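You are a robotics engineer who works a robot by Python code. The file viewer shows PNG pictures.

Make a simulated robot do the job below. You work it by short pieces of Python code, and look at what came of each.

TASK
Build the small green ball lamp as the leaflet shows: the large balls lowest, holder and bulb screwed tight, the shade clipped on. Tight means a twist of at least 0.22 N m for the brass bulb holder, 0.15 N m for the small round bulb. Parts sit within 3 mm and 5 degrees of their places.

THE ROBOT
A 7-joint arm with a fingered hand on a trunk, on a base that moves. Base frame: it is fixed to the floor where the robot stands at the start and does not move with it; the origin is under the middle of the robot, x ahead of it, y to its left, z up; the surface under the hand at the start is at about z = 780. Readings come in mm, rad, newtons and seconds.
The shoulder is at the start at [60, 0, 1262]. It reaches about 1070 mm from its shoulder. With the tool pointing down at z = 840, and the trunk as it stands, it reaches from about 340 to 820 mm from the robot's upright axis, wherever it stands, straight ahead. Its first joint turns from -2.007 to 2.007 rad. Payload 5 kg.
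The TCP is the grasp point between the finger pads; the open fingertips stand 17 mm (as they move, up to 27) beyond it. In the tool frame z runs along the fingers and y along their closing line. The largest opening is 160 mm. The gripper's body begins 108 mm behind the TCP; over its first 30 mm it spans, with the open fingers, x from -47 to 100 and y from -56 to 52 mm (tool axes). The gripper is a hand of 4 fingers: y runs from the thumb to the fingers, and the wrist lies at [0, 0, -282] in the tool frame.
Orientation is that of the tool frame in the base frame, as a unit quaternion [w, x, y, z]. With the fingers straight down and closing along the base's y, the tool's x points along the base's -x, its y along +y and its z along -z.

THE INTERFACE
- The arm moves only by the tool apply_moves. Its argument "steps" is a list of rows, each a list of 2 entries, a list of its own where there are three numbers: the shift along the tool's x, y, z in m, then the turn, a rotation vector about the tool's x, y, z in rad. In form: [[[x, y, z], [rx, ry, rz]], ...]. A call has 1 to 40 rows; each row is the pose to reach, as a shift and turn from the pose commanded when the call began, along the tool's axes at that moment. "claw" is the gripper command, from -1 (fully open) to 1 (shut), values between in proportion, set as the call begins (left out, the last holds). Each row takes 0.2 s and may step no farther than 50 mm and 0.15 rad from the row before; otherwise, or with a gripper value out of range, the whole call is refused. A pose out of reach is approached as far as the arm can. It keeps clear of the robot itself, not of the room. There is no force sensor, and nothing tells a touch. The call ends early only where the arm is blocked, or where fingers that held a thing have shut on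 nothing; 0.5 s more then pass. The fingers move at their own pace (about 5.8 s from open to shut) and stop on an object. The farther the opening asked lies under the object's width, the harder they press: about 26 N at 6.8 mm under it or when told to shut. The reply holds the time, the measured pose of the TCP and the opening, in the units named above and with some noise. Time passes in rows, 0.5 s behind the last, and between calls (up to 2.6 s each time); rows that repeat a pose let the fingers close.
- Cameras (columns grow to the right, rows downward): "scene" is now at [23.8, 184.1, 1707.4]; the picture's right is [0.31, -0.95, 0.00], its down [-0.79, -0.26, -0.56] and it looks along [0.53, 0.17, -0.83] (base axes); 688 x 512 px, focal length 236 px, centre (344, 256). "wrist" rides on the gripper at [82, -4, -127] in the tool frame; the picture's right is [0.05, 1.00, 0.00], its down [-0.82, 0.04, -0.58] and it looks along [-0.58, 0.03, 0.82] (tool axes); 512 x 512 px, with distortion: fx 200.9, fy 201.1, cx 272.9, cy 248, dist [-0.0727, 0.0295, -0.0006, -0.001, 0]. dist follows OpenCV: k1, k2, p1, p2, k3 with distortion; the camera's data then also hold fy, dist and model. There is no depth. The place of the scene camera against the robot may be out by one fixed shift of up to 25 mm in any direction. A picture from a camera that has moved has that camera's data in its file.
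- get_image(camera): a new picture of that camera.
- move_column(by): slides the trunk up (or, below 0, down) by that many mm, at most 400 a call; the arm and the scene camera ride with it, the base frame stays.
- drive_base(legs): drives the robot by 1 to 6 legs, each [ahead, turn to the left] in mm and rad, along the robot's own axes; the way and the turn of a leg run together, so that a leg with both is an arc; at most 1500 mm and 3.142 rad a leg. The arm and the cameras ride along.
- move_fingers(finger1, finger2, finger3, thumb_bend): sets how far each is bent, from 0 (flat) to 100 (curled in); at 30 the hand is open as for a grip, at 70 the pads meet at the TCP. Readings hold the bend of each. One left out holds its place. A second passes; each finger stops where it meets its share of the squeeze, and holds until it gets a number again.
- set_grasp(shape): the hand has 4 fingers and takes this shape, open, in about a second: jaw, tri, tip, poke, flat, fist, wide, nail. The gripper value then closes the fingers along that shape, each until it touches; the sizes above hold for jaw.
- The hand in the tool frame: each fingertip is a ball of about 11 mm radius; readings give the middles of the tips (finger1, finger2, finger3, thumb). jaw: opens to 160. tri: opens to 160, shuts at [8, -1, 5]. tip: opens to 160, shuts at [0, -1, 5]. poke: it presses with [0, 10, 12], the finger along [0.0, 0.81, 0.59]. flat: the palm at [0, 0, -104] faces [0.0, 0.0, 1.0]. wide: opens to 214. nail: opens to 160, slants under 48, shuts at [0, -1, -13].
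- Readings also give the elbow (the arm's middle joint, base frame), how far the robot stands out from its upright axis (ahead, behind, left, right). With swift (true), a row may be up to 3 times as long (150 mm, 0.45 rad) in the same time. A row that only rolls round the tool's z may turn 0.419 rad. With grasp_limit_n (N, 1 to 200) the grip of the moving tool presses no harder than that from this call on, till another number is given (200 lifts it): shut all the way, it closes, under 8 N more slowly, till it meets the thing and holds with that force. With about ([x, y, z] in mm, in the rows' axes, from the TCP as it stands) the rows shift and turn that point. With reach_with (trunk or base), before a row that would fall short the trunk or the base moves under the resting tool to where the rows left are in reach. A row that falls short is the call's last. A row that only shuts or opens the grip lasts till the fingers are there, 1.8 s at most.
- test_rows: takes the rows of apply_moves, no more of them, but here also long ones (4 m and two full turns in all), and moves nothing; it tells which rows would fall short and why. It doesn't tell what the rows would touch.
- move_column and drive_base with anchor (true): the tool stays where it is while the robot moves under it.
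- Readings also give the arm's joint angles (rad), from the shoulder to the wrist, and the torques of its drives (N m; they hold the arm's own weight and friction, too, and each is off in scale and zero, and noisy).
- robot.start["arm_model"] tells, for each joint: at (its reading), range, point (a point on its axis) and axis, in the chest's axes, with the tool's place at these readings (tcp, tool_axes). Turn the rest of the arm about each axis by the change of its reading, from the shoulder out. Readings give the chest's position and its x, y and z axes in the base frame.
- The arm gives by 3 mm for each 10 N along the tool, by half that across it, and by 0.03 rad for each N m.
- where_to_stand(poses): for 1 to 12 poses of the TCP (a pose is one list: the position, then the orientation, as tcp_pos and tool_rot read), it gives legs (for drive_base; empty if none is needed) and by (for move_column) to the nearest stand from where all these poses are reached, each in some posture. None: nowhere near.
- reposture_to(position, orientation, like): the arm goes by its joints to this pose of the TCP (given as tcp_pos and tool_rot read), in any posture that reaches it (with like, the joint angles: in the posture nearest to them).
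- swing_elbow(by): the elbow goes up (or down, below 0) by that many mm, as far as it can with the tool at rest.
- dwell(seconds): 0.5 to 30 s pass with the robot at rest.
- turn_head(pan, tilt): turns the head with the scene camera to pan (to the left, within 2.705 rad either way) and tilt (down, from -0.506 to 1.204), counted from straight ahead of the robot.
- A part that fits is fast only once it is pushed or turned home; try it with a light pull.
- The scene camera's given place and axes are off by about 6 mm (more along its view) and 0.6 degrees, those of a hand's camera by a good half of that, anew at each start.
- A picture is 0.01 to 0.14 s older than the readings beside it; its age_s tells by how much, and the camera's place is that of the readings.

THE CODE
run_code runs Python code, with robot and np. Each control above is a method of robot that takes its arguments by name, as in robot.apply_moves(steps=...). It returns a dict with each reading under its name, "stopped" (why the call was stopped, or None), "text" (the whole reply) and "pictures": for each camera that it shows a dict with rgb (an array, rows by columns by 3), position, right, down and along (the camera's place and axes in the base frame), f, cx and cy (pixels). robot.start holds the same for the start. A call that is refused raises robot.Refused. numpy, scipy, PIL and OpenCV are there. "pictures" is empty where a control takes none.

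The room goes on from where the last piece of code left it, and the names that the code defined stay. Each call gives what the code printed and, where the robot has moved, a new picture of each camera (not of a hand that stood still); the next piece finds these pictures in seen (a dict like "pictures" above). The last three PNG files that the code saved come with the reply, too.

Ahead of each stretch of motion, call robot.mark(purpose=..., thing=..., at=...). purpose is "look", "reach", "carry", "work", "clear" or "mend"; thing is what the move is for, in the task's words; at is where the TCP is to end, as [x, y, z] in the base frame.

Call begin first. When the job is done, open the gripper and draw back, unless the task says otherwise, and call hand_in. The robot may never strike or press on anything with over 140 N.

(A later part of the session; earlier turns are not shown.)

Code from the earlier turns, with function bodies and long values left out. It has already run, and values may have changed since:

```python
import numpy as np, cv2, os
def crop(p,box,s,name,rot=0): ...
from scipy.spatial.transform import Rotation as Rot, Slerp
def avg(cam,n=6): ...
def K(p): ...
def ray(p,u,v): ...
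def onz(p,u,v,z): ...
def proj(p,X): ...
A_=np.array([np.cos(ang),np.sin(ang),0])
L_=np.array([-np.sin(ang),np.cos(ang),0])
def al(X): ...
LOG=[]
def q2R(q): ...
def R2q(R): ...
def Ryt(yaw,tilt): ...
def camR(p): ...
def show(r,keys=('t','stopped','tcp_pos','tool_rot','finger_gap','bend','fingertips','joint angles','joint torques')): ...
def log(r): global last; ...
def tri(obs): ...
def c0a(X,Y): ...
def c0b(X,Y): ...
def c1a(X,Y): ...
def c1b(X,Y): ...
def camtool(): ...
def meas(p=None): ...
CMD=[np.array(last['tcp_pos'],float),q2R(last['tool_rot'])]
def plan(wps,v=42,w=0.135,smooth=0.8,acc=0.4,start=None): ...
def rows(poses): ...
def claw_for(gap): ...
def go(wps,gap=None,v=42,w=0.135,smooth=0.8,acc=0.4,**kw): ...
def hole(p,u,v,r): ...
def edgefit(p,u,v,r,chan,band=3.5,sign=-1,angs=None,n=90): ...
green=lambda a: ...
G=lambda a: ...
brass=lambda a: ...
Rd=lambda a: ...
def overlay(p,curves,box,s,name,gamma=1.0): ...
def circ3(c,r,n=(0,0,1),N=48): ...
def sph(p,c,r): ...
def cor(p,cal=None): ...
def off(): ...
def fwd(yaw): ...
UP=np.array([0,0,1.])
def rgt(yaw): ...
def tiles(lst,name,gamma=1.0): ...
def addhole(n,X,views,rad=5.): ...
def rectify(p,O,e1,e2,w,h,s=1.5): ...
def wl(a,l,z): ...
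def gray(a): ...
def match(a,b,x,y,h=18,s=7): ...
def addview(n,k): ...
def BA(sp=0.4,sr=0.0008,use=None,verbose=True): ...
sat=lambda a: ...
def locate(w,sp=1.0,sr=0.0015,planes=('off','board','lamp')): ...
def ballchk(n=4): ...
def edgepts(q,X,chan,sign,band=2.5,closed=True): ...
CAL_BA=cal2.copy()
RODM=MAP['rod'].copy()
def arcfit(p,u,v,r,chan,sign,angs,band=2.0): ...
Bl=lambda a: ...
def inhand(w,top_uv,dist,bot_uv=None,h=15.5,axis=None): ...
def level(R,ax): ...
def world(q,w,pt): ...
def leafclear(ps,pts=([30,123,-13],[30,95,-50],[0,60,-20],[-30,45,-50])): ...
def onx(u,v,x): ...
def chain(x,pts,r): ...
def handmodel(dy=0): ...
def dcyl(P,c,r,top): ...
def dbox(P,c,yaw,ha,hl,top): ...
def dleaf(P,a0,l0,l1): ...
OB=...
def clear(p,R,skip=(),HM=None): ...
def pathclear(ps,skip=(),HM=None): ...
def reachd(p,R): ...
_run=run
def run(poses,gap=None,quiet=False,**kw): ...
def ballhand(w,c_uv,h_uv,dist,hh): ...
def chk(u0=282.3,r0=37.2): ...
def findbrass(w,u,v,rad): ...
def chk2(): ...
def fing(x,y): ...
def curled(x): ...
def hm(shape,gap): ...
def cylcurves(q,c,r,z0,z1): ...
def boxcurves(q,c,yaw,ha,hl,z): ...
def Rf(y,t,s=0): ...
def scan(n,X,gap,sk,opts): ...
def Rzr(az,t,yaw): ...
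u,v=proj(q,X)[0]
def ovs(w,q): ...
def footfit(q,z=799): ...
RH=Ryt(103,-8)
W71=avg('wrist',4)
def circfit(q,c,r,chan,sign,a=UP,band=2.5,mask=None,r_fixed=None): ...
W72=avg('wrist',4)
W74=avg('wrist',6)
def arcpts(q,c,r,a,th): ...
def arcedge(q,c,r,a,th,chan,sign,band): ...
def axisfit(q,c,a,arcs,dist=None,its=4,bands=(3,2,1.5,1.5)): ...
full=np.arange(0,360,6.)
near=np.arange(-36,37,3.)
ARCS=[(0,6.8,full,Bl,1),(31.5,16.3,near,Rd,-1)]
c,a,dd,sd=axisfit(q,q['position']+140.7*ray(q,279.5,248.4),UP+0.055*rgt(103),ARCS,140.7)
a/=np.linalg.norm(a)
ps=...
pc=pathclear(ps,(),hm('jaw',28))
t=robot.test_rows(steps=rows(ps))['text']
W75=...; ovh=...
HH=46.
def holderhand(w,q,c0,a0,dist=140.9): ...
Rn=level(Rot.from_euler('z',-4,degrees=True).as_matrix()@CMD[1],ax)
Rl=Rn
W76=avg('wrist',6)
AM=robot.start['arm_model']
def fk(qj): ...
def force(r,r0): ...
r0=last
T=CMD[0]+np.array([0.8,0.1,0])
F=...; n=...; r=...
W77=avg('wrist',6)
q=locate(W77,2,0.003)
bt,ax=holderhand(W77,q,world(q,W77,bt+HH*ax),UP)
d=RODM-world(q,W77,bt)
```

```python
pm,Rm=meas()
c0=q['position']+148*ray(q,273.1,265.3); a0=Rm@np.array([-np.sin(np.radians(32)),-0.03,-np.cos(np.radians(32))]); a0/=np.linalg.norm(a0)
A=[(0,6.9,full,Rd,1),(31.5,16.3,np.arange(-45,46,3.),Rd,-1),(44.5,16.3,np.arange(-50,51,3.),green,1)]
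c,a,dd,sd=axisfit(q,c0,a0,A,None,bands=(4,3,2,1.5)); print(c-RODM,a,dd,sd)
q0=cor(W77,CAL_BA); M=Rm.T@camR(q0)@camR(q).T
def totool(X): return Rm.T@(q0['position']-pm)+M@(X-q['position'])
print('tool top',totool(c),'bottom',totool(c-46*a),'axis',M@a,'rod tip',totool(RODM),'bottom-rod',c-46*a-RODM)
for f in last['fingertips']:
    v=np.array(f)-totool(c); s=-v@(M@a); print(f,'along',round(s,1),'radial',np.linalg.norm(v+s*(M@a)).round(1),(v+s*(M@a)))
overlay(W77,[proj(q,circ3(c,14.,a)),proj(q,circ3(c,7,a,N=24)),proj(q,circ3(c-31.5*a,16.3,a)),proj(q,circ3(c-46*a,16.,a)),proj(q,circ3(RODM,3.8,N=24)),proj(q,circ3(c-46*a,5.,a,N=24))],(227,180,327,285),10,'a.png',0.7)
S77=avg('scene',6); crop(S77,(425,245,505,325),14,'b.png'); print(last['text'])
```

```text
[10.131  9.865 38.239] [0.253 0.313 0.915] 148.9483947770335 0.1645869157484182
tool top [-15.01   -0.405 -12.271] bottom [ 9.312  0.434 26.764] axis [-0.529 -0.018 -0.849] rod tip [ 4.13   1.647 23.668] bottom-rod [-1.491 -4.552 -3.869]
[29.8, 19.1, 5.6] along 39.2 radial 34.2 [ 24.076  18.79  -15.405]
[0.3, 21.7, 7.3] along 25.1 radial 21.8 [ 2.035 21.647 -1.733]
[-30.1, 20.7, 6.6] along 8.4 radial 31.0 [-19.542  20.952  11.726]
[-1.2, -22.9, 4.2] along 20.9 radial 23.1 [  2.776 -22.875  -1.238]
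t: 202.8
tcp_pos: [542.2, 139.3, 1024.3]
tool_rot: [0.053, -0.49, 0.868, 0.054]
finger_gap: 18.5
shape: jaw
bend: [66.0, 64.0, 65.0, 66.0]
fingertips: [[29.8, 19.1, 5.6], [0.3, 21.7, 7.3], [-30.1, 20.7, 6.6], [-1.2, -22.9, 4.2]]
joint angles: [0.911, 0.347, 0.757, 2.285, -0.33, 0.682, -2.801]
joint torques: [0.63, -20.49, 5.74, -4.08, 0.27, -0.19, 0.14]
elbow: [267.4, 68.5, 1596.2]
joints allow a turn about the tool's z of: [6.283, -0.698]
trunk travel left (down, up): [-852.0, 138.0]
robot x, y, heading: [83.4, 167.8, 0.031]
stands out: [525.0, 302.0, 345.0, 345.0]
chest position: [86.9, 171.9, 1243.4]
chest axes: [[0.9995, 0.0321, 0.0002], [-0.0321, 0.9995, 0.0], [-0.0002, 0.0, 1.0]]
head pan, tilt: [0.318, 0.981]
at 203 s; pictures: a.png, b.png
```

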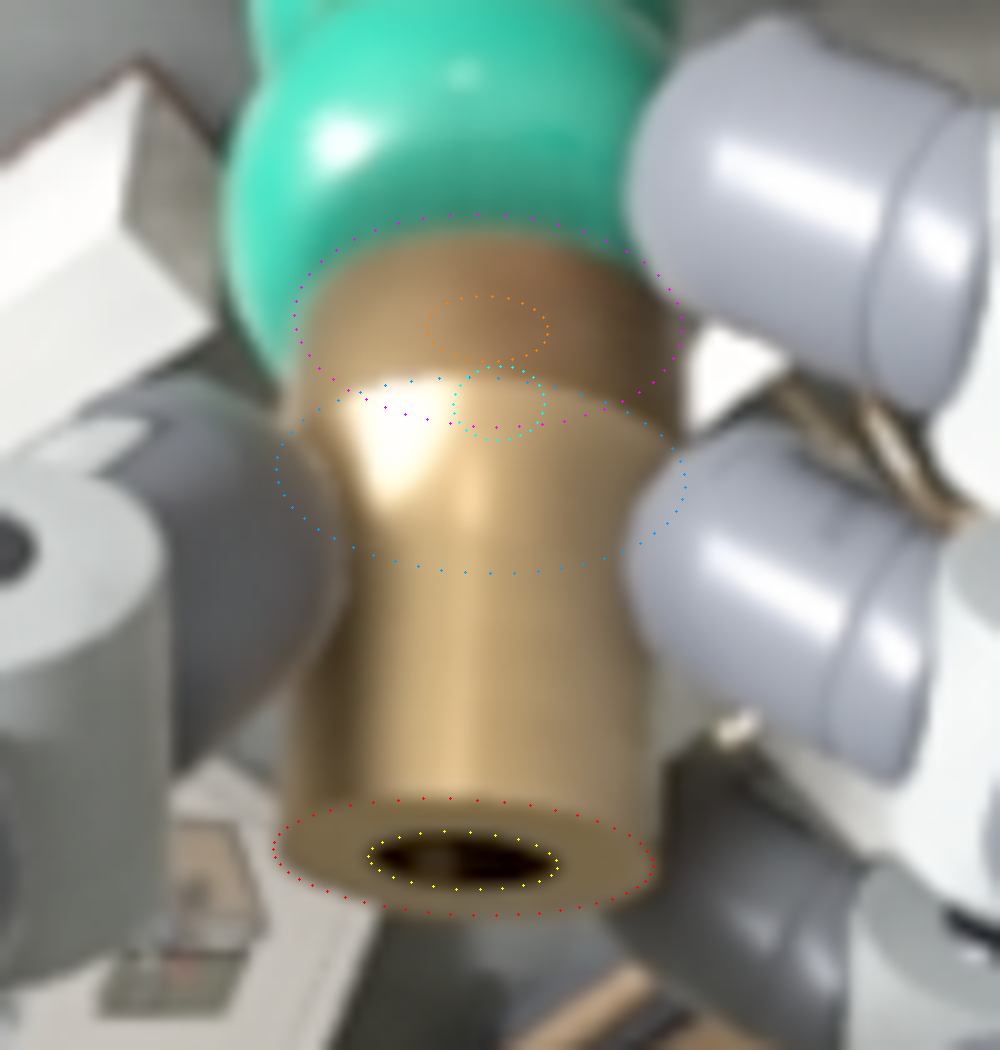

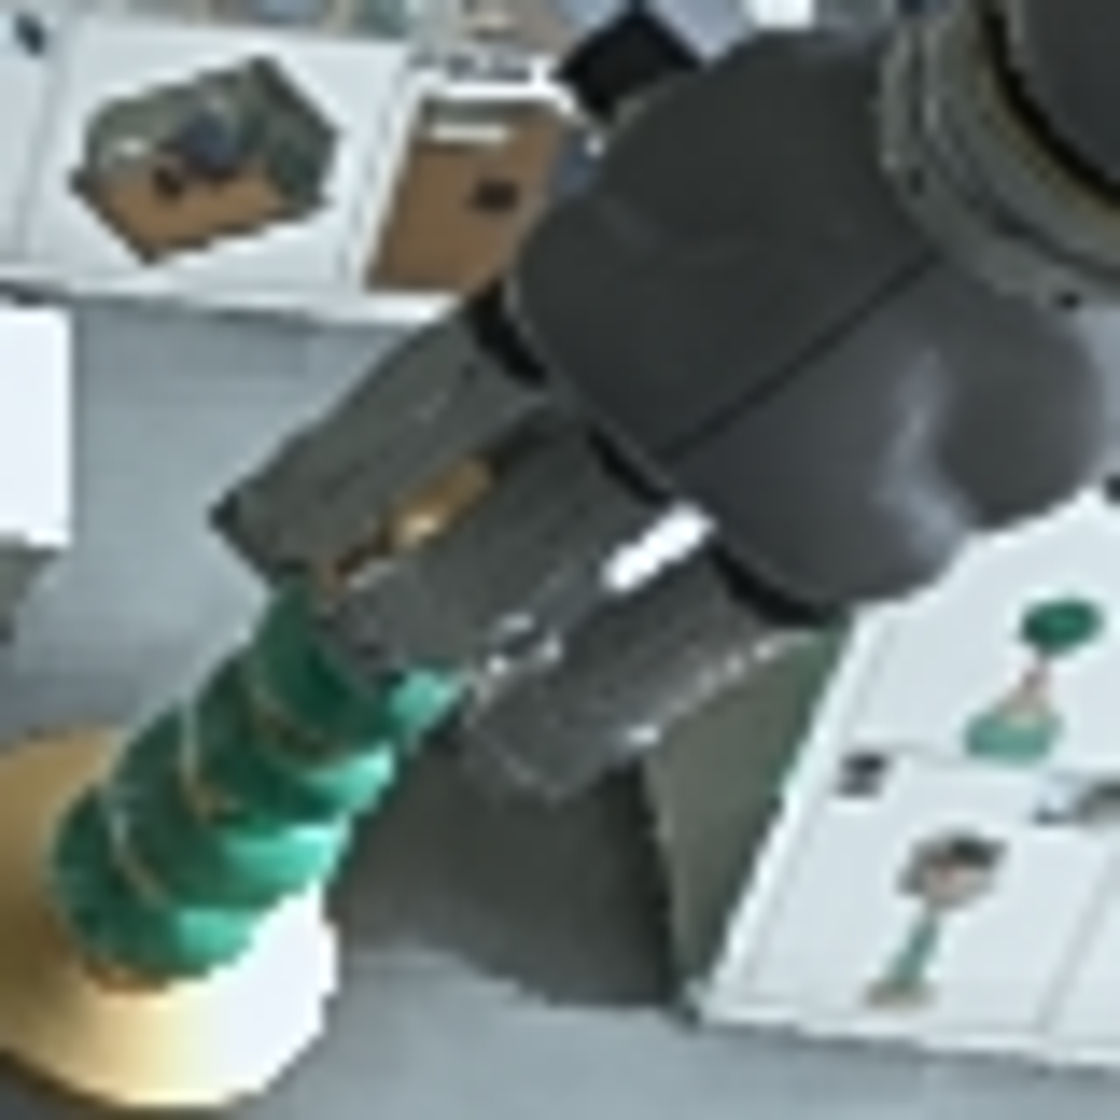

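```python
import inspect
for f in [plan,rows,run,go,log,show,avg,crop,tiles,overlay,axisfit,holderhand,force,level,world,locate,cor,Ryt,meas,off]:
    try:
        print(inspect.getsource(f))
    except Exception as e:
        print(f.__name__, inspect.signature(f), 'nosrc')
print(last['text'][:2000])
```

```text
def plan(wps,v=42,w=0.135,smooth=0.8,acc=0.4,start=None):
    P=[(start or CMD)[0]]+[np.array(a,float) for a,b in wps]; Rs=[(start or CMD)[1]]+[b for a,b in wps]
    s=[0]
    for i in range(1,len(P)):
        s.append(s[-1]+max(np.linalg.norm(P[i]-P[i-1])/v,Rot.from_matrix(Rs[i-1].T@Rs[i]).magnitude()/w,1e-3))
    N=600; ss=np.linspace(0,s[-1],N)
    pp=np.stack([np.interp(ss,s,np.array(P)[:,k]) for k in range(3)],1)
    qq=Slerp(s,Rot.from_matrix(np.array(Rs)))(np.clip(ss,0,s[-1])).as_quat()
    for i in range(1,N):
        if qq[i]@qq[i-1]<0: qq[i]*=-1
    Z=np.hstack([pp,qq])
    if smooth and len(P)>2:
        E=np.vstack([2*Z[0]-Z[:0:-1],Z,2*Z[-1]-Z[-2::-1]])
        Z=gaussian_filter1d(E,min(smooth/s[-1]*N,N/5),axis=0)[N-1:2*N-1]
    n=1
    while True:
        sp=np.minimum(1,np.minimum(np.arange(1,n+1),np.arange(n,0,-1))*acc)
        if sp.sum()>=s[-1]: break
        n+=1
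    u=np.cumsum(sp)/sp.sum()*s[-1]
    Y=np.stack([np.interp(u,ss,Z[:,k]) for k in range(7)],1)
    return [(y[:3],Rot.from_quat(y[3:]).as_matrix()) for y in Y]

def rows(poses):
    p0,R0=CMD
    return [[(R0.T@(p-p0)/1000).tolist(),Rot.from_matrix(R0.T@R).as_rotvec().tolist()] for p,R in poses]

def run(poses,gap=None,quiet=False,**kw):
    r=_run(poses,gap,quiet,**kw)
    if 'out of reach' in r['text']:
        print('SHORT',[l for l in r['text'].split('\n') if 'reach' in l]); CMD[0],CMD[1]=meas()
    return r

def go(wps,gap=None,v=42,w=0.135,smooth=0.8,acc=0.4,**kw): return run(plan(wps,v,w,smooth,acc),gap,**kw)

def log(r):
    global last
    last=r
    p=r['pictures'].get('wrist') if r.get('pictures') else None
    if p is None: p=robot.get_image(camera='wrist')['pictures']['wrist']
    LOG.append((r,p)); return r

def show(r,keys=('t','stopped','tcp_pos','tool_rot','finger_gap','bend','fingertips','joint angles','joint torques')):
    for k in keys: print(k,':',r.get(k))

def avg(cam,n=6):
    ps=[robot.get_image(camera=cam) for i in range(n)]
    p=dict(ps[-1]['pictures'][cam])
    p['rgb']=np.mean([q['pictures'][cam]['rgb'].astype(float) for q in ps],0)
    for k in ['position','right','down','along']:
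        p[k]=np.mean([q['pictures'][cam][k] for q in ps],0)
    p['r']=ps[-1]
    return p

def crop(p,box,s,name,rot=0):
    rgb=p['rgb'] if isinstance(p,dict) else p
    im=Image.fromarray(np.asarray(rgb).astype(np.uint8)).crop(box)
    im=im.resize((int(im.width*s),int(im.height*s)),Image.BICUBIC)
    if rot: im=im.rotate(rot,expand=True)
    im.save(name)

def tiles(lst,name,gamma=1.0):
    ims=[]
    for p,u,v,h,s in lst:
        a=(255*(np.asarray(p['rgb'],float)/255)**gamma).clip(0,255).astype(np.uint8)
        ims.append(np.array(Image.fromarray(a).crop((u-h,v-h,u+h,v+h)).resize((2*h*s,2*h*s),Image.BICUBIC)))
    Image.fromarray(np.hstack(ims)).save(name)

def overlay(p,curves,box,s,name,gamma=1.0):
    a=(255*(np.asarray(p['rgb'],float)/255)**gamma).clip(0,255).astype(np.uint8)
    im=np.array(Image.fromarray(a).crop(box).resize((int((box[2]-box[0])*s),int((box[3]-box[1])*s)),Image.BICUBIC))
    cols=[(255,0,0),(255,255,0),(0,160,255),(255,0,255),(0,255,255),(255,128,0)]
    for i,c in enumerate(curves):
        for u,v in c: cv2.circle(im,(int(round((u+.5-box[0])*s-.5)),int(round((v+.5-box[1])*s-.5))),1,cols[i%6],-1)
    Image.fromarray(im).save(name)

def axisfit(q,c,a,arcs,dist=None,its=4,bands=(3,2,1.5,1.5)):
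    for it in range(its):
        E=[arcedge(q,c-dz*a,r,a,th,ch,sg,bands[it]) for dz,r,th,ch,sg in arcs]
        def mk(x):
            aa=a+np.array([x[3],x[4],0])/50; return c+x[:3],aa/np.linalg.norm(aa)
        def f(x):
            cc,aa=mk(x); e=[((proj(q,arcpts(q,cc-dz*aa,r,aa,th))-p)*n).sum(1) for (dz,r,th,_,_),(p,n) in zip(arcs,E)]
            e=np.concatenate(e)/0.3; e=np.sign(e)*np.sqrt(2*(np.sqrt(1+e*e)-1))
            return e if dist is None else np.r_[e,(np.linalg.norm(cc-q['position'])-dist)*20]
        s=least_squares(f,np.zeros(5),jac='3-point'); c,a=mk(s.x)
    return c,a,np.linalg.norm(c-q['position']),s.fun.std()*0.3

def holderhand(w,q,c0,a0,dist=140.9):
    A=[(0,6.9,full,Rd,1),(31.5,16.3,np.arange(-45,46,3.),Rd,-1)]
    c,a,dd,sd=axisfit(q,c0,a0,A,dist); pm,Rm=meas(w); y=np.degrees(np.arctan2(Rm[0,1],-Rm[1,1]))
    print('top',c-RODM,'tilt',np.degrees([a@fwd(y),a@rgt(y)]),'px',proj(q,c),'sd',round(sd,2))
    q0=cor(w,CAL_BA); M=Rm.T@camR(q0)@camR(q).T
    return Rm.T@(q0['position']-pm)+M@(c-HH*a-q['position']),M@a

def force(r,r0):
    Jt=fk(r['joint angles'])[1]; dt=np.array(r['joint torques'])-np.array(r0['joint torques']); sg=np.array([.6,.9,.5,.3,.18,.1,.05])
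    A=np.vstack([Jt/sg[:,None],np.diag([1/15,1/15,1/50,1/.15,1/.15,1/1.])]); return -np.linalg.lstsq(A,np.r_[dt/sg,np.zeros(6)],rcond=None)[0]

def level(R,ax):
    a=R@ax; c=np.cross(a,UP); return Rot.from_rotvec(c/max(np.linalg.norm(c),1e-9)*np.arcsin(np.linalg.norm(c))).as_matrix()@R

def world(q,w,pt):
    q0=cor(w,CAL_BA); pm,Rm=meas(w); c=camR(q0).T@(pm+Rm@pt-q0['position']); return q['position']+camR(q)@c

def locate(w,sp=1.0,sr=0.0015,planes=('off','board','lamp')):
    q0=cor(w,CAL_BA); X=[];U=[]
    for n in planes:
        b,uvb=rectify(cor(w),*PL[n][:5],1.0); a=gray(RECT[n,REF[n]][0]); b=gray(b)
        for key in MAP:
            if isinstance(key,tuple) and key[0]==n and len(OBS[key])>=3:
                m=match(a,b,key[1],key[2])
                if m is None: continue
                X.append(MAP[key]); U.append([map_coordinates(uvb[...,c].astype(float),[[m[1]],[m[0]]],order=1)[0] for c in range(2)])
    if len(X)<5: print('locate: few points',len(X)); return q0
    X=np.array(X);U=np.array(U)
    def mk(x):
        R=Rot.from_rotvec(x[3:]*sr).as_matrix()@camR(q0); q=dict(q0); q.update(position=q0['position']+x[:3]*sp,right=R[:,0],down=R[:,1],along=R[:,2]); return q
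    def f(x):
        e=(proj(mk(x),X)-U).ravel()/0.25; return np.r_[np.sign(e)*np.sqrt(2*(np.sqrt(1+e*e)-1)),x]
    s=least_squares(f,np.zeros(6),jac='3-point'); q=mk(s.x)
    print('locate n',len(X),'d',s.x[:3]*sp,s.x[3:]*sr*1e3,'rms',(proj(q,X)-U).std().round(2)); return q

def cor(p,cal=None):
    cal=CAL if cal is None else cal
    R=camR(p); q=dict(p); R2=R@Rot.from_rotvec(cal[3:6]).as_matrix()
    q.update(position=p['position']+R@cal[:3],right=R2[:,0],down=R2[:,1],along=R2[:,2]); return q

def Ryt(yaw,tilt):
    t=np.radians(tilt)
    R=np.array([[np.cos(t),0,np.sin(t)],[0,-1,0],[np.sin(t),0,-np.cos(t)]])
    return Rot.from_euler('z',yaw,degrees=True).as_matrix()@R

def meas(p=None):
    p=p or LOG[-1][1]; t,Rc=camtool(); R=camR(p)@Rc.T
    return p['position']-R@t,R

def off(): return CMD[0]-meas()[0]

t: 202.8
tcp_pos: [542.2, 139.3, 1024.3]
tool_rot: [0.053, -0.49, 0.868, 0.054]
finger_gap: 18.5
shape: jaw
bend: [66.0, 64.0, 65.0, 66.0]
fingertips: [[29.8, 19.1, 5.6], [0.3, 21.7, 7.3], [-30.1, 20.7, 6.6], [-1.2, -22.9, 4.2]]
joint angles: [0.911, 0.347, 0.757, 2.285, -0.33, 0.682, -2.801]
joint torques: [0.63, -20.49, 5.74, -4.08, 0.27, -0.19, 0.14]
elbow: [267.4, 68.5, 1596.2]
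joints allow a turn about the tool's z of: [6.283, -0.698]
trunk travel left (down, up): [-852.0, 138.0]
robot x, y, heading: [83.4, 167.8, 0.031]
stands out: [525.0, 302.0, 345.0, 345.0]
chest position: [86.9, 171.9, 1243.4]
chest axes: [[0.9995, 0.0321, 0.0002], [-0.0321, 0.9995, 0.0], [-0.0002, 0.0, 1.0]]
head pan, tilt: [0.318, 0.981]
at 203 s; pictures: none, as the robot has not moved
```

```python
W78=avg('wrist',8); S78=avg('scene',8)
crop(W78,(0,0,512,512),2,'a.png')
crop(W78,(215,170,335,290),8,'b.png')
u,v=proj(S78,RODM); print(u,v)
crop(S78,(int(u)-60,int(v)-60,int(u)+60,int(v)+60),8,'c.png')
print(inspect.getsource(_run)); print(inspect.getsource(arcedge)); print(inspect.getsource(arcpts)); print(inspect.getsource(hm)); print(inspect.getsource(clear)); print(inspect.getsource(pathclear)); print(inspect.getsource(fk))
```

```text
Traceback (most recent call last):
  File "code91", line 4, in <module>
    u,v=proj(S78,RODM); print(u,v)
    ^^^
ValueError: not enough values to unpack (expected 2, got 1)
at 203 s; pictures: a.png, b.png
```

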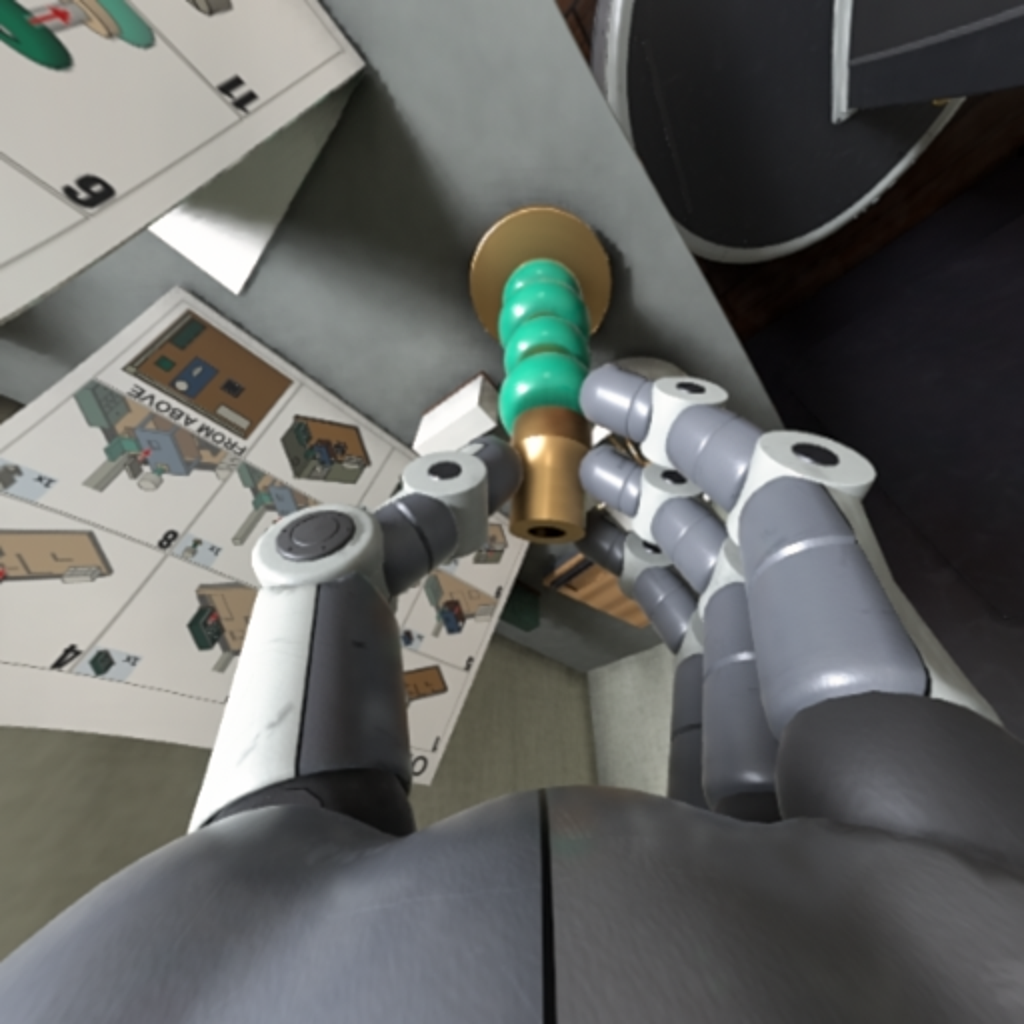

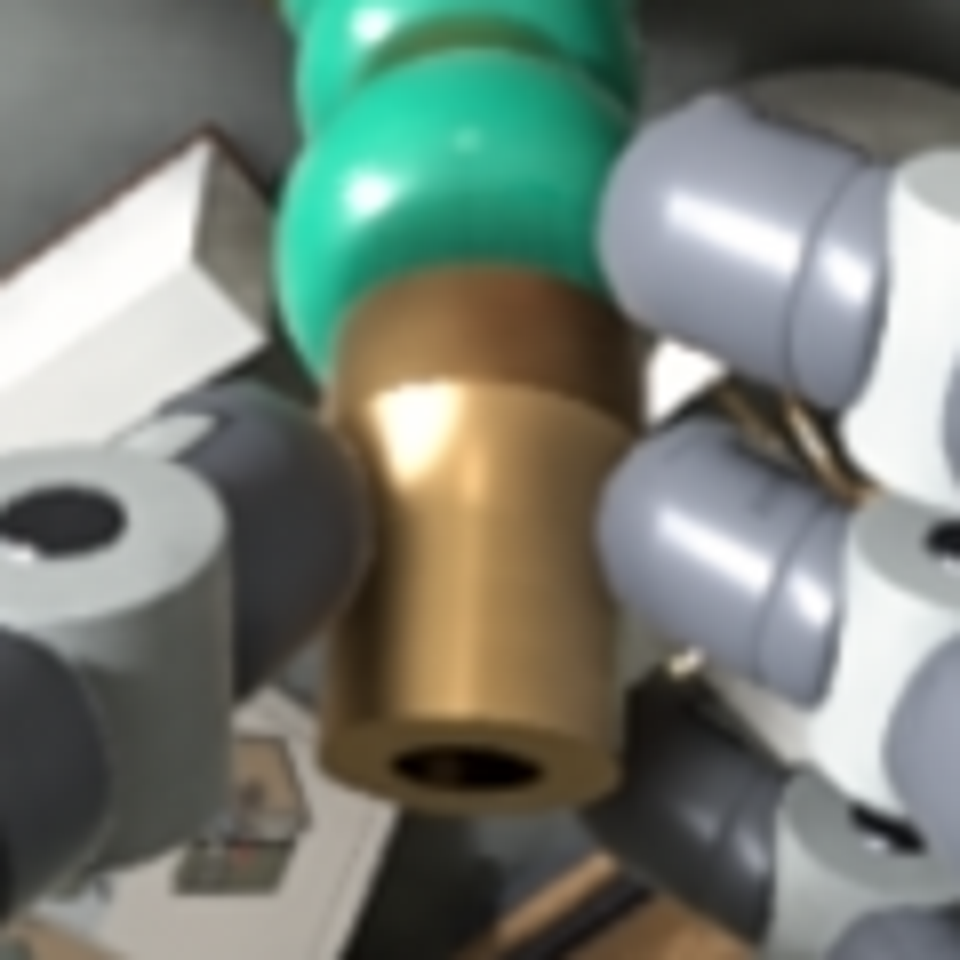

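```python
u,v=proj(S78,RODM)[0]; print(u,v)
crop(S78,(int(u)-50,int(v)-50,int(u)+50,int(v)+50),9,'c.png')
crop(S78,(0,0,688,512),1.5,'a.png')
print(OB)
```

```text
453.1012996102902 288.21842601816354
{'cab': <function <lambda> at 0x7ff1dc4cf100>, 'chair': <function <lambda> at 0x7ff1dc4cf060>, 'wbox': <function <lambda> at 0x7ff1dc4ce980>, 'board': <function <lambda> at 0x7ff1dc4cf1a0>, 'post': <function <lambda> at 0x7ff1dc4ceac0>, 'shade': <function <lambda> at 0x7ff1dc1f99e0>, 'knob': <function <lambda> at 0x7ff1dc4ce340>, 'bulb': <function <lambda> at 0x7ff1dc1f9760>, 'stand': <function <lambda> at 0x7ff1dc1f9800>, 'leafL': <function <lambda> at 0x7ff1dc4cf880>, 'leafO': <function <lambda> at 0x7ff1dc4cf600>, 'wallL': <function <lambda> at 0x7ff1dc4ced40>, 'wallB': <function <lambda> at 0x7ff1dc4cf560>, 'rod': <function <lambda> at 0x7ff1dc4cf9c0>, 'stack': <function <lambda> at 0x7ff1dc4cf380>, 'foot': <function <lambda> at 0x7ff1dc4cf740>, 'tiny': <function <lambda> at 0x7ff1dc18d1c0>}
at 203 s; pictures: c.png, a.png
```

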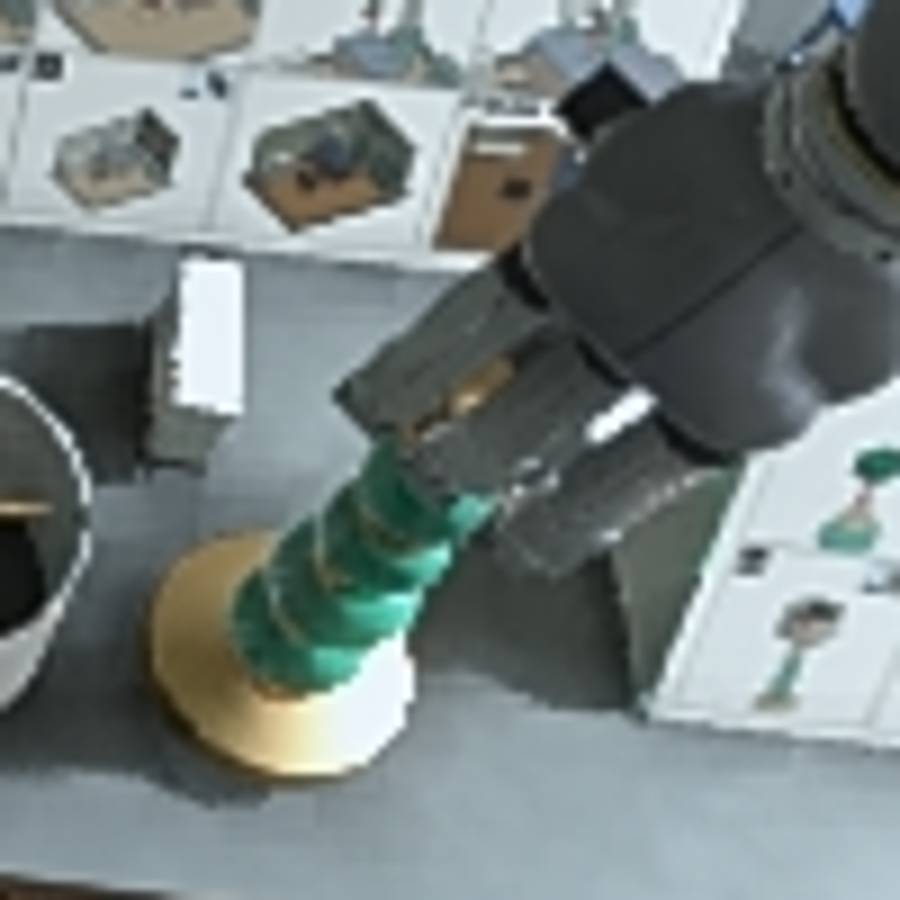

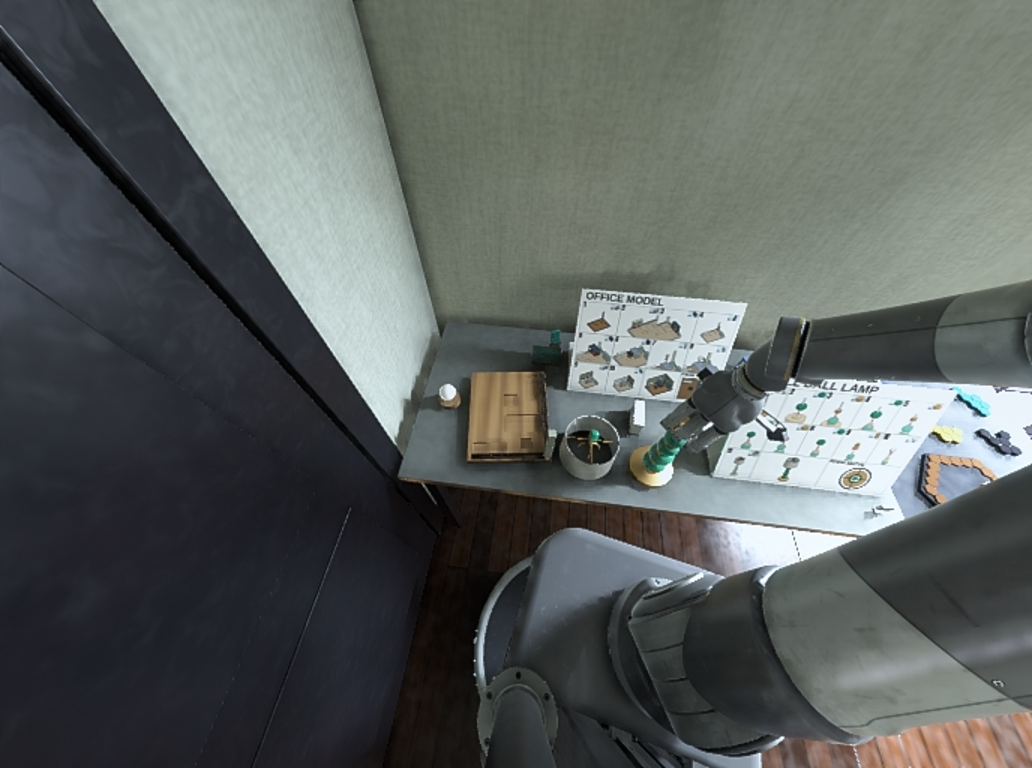

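```python
for i,(r,p) in enumerate(LOG):
    ft=np.array(r['fingertips']); print(i,r['t'],r['shape'],r['finger_gap'],r['bend'],'d2',round(np.linalg.norm(ft[1]-ft[3]),1),ft[:,1],np.round(r['tcp_pos']), r['joint torques'][-3:])
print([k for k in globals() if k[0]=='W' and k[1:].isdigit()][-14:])
tiles([(globals()[k],274,230,45,6) for k in [k for k in globals() if k[0]=='W' and k[1:].isdigit()][-6:-3]],'a.png',0.8)
tiles([(globals()[k],274,230,45,6) for k in [k for k in globals() if k[0]=='W' and k[1:].isdigit()][-3:]],'b.png',0.8)
```

```text
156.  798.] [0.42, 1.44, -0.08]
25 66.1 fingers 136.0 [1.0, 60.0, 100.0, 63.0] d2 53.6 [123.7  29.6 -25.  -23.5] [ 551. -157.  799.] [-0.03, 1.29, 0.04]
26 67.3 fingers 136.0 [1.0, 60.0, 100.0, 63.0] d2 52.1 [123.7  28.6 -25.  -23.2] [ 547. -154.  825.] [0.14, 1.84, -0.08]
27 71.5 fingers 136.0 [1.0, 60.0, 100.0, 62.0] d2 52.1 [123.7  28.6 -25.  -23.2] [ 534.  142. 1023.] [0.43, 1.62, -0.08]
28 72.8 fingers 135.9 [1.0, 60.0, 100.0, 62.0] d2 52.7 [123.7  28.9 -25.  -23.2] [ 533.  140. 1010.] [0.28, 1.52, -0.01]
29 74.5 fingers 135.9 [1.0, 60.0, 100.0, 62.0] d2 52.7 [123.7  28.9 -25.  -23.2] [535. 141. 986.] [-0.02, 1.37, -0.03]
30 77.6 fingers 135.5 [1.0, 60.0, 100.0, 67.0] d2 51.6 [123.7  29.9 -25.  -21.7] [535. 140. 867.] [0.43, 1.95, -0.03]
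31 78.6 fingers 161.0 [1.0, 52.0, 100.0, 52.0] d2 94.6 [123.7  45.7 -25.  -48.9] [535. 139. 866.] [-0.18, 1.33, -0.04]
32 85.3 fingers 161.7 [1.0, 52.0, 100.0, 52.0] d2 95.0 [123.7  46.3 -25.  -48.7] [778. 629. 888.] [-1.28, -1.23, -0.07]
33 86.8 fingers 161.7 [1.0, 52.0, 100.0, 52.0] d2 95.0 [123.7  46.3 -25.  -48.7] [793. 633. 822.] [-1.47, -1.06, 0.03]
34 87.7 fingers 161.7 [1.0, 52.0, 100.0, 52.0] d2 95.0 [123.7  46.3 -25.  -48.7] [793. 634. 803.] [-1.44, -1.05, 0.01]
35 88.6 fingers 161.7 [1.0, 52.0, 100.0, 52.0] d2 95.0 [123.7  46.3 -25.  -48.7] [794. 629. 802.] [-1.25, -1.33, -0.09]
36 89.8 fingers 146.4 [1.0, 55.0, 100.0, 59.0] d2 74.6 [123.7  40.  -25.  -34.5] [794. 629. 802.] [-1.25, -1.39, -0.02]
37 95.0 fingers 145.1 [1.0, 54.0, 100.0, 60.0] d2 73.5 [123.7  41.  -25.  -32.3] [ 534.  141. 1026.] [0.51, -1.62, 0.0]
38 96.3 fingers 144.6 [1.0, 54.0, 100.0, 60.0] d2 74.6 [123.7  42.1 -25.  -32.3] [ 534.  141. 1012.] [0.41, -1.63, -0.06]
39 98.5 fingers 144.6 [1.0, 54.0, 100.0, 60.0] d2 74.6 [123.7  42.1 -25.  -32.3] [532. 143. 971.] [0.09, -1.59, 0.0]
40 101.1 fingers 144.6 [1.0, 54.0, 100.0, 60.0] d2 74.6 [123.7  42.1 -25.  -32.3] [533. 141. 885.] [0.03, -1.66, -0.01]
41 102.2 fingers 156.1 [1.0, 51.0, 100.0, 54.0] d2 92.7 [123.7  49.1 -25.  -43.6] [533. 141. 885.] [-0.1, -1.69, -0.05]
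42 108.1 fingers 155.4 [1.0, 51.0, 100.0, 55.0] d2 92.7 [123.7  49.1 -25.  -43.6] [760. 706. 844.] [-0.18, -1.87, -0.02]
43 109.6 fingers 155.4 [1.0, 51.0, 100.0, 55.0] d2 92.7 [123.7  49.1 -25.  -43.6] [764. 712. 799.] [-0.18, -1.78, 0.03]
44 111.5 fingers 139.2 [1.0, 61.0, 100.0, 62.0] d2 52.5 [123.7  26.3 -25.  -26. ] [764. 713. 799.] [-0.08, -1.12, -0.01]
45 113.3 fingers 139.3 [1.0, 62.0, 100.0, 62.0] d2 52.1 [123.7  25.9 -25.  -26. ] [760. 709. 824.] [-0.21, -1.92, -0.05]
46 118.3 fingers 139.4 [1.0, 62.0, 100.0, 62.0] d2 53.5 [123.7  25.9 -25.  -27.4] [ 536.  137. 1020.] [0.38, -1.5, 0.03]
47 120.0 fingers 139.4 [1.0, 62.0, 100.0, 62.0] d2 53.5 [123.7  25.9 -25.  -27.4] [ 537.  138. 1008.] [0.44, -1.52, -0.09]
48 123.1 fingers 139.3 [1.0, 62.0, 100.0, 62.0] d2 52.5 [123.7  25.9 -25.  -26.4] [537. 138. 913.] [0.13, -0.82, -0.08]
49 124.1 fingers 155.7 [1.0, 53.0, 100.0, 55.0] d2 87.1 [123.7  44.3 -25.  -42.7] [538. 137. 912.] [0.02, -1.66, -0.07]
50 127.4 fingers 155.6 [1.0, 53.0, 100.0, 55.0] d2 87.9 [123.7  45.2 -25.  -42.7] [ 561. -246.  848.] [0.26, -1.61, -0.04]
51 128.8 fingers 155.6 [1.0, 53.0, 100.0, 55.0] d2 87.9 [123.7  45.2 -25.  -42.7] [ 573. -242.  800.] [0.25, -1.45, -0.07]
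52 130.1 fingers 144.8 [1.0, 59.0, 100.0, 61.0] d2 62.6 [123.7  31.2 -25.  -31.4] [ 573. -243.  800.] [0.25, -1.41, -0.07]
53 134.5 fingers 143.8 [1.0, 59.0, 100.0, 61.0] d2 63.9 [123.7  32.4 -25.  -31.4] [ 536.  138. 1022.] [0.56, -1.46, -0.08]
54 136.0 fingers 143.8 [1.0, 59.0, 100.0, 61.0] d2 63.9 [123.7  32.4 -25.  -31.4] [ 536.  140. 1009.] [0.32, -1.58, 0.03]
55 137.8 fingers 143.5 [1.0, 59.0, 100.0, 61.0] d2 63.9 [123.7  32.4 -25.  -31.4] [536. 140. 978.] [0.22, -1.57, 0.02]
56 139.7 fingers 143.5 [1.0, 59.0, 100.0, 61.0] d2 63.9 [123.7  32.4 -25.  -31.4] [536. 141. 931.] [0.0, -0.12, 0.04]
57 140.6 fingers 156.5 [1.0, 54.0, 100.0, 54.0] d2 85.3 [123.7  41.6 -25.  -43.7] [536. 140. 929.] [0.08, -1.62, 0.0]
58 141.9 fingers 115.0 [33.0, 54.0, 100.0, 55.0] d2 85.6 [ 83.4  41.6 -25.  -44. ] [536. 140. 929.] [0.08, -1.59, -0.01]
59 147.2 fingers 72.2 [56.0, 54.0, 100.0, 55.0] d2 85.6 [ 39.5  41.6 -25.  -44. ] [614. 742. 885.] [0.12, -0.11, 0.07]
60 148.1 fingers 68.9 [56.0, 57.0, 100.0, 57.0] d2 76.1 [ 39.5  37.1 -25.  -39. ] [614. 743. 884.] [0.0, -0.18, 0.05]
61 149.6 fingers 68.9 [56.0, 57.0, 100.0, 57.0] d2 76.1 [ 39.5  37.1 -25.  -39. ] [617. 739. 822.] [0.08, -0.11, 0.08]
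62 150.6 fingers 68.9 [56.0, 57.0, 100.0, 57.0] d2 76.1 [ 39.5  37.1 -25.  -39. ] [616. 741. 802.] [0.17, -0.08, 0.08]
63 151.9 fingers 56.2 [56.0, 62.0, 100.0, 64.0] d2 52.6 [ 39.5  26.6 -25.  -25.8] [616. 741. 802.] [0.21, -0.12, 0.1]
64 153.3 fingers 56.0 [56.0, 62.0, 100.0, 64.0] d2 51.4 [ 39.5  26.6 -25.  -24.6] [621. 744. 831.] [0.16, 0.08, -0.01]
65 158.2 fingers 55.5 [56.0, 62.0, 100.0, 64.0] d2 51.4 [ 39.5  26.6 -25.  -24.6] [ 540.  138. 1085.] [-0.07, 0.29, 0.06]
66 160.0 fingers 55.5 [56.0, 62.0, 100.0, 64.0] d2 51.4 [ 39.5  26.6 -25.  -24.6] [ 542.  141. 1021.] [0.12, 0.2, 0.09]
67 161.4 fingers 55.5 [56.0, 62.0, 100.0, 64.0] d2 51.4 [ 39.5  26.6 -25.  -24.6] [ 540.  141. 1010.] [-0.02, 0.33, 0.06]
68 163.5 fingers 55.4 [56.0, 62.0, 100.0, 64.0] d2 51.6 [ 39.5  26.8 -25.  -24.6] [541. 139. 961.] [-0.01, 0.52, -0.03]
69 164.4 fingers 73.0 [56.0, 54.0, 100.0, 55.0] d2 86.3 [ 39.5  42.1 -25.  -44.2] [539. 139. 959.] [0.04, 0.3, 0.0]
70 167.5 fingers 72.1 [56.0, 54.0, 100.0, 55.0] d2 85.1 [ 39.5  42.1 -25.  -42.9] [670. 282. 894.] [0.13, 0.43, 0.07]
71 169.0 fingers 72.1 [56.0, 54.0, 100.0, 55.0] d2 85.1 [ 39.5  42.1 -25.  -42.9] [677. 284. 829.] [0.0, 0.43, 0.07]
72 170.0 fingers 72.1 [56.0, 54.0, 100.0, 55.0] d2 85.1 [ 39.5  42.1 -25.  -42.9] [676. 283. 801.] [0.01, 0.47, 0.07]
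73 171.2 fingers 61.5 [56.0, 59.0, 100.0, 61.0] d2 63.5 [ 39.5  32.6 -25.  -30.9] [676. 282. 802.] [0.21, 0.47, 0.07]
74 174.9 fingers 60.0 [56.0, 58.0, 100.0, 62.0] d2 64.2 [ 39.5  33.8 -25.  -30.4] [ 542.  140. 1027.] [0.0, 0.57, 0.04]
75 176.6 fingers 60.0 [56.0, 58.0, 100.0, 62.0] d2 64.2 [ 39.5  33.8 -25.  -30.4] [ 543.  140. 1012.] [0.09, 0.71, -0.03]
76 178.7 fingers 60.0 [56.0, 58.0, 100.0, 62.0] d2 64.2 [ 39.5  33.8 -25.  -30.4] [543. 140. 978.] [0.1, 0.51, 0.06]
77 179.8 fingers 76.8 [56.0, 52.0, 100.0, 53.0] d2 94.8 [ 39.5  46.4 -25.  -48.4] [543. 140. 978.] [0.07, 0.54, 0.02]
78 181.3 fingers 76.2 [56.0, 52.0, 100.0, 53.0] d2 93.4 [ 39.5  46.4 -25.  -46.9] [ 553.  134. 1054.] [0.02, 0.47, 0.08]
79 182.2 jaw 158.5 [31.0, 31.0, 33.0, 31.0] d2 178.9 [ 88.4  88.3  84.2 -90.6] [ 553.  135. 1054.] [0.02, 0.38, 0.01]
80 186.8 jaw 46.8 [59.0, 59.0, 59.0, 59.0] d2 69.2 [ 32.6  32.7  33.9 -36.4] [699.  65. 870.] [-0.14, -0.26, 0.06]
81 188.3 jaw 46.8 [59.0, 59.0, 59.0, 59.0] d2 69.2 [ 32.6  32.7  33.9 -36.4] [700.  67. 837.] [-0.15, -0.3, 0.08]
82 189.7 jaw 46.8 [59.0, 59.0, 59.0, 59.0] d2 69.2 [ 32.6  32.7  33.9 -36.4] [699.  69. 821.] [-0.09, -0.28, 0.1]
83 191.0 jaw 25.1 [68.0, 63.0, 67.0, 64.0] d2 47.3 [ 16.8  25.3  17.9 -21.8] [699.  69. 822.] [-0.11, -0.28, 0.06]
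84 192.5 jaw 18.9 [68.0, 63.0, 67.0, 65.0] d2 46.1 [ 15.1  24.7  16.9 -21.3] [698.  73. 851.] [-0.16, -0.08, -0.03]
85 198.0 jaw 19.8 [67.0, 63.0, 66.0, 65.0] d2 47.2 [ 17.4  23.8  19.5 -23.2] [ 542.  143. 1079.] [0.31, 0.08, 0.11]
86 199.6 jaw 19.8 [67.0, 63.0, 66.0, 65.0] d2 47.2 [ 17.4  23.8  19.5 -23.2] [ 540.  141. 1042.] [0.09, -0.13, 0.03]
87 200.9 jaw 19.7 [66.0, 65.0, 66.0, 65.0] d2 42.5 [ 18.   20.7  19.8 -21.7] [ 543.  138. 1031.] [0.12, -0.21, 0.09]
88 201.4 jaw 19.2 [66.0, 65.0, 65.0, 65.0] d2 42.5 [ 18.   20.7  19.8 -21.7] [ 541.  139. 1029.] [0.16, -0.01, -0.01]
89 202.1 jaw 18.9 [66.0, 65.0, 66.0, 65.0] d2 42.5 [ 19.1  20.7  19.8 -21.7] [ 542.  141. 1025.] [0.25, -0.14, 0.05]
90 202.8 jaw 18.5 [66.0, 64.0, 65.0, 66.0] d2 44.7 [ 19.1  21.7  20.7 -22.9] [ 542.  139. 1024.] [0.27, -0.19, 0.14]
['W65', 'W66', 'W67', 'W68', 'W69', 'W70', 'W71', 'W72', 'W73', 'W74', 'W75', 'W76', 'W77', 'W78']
at 203 s; pictures: a.png, b.png
```

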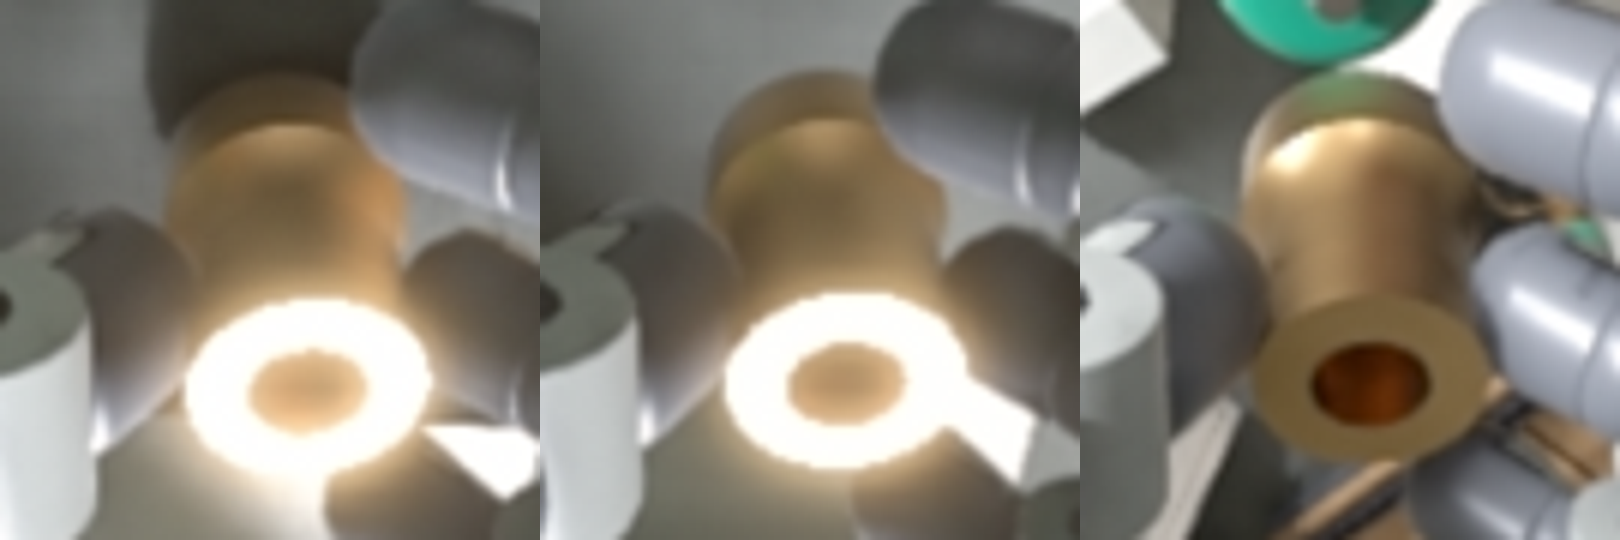

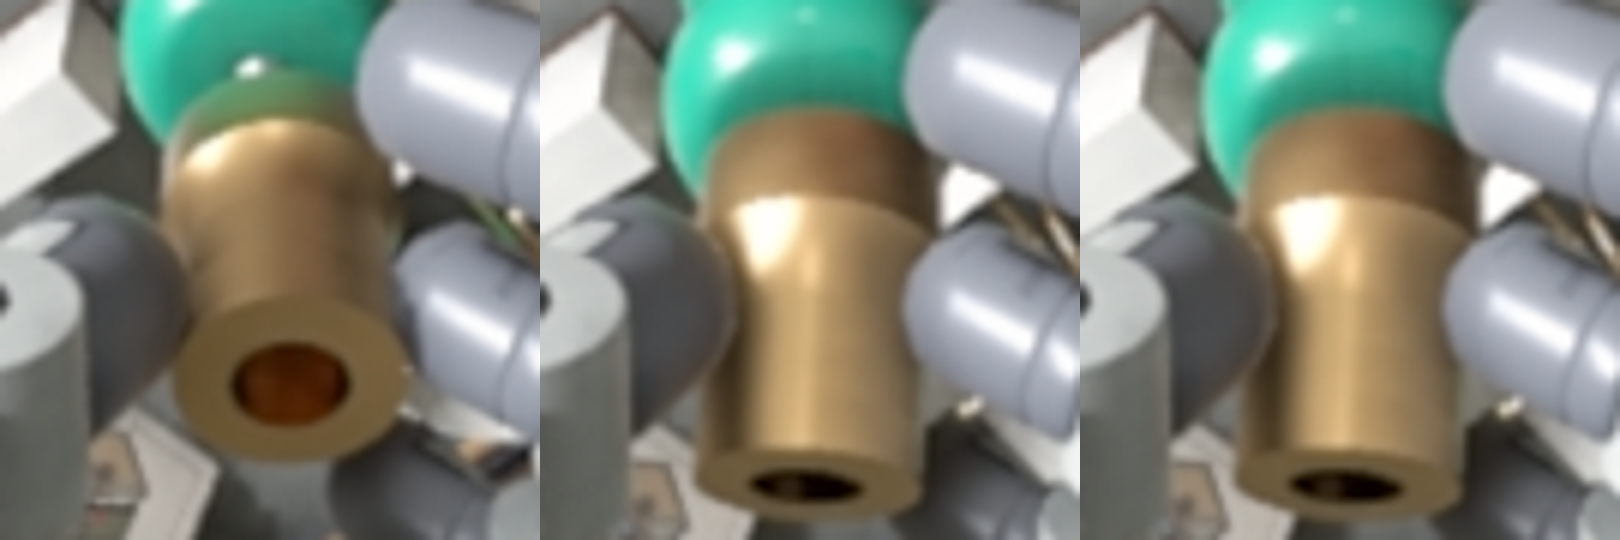

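```python
def prof(w,v,u0,u1):
    a=np.asarray(w['rgb'],float)[v,u0:u1]; return a
np.set_printoptions(linewidth=250)
for v in (218,222,252,256,260,263,265):
    a=prof(W78,v,250,300); print(v,'R',a[:,0].round().astype(int)); print('   B',a[:,2].round().astype(int))
tiles([(W78,274,232,42,12)],'a.png',0.6)
tiles([(W76,274,225,42,12)],'b.png',0.6)
tiles([(W71,274,215,42,7),(W72,274,228,42,7)],'c.png',0.8)
```

```text
218 R [ 51  51  50  48  70 120 146 140 140 147 157 169 187 200 212 243 248 247 248 253 255 253 244 221 203 189 178 167 159 151 140 128 112 102  92  81  72  66  61  56  51  49  49  52  62 117 208 254 255 255]
   B [ 48  46  45  44  64 104 112  91  79  79  82  91 111 131 153 194 207 208 208 214 209 187 159 129 110  99  92  85  81  77  70  62  51  44  40  34  30  28  27  25  23  24  25  30  43 102 197 249 252 254]
222 R [ 69  69  73  81 100 129 135 119 114 130 158 199 242 255 255 255 255 255 255 255 255 255 246 229 214 201 190 180 172 164 155 146 138 130 124 118 113 110 107 102  93  78  62  51  56  96 148 144  91  57]
   B [ 70  67  66  68  78  96  92  67  57  65  86 123 176 221 242 250 253 253 250 242 225 195 158 130 114 104  97  91  86  82  78  73  69  65  63  61  59  59  58  57  53  42  31  25  35  82 141 141  92  60]
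252 R [ 65  80  93 100 100  93  80  70  60  53  48  51  64  84 106 129 150 168 181 190 196 204 210 204 190 176 167 161 156 150 143 136 131 126 122 117 112 106 100  92  84  83  94 100 102 102 100  93 107 160]
   B [ 55  70  86  94  91  74  53  38  28  23  19  20  28  40  52  64  77  86  93  98 101 106 110 106  95  86  81  78  76  74  71  68  67  67  66  65  64  61  57  52  49  55  74  85  90  90  87  78  88 136]
256 R [ 95  77  75  80  91  98  91  79  67  59  55  58  70  88 109 132 153 170 182 192 200 210 214 206 190 178 170 164 160 153 148 141 135 129 124 119 115 111 106  99  92  89  84  51  30  28  29  31  32  34]
   B [ 86  71  70  73  76  72  56  41  31  26  24  25  32  43  54  66  78  87  94  98 103 109 113 107  95  87  83  80  78  76  74  72  70  68  67  66  65  64  62  58  56  60  64  37  18  18  21  24  25  26]
260 R [150 151 153 151 131 105  94  84  76  74  74  78  81  87  92  95  98 102 104 106 108 111 113 110 106 107 113 116 116 117 121 123 127 126 122 118 113 108 102  94  86  80  68  36  22  24  25  26  26  27]
   B [136 137 138 133 105  69  52  41  34  33  34  37  39  41  43  44  44  45  45  45  46  48  49  47  45  46  52  54  54  55  60  62  68  70  68  67  64  62  59  54  52  54  50  24  14  17  19  20  22  23]
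263 R [105 149 162 155 126  92  84  86  87  87  87  88  88  87  82  75  65  56  50  46  45  43  42  42  47  48  53  64  74  79  84  86  87  86  86  88  88  88  89  88  83  74  58  31  23  26  28  30  33  36]
   B [ 85 132 146 136  99  57  42  42  42  41  41  42  44  44  43  40  32  25  20  16  15  14  15  15  20  20  24  32  40  42  44  44  43  42  41  42  42  43  46  48  48  47  41  20  16  20  23  25  29  34]
265 R [108 115 162 163 130  90  80  84  86  86  86  87  84  67  36  10   6  11  18  27  29  27  18  10   6   4   4   3   6  14  28  41  62  79  87  87  87  88  88  89  87  78  53  29  26  28  31  35  39  43]
   B [ 80  94 146 145 106  58  42  42  42  42  42  42  42  31   7   0   0   0   2   8  10  10   3   0   0   0   0   0   0   0   6  13  28  40  44  42  42  43  43  45  46  45  31  17  19  24  27  32  37  43]
at 203 s; pictures: a.png, b.png, c.png
```

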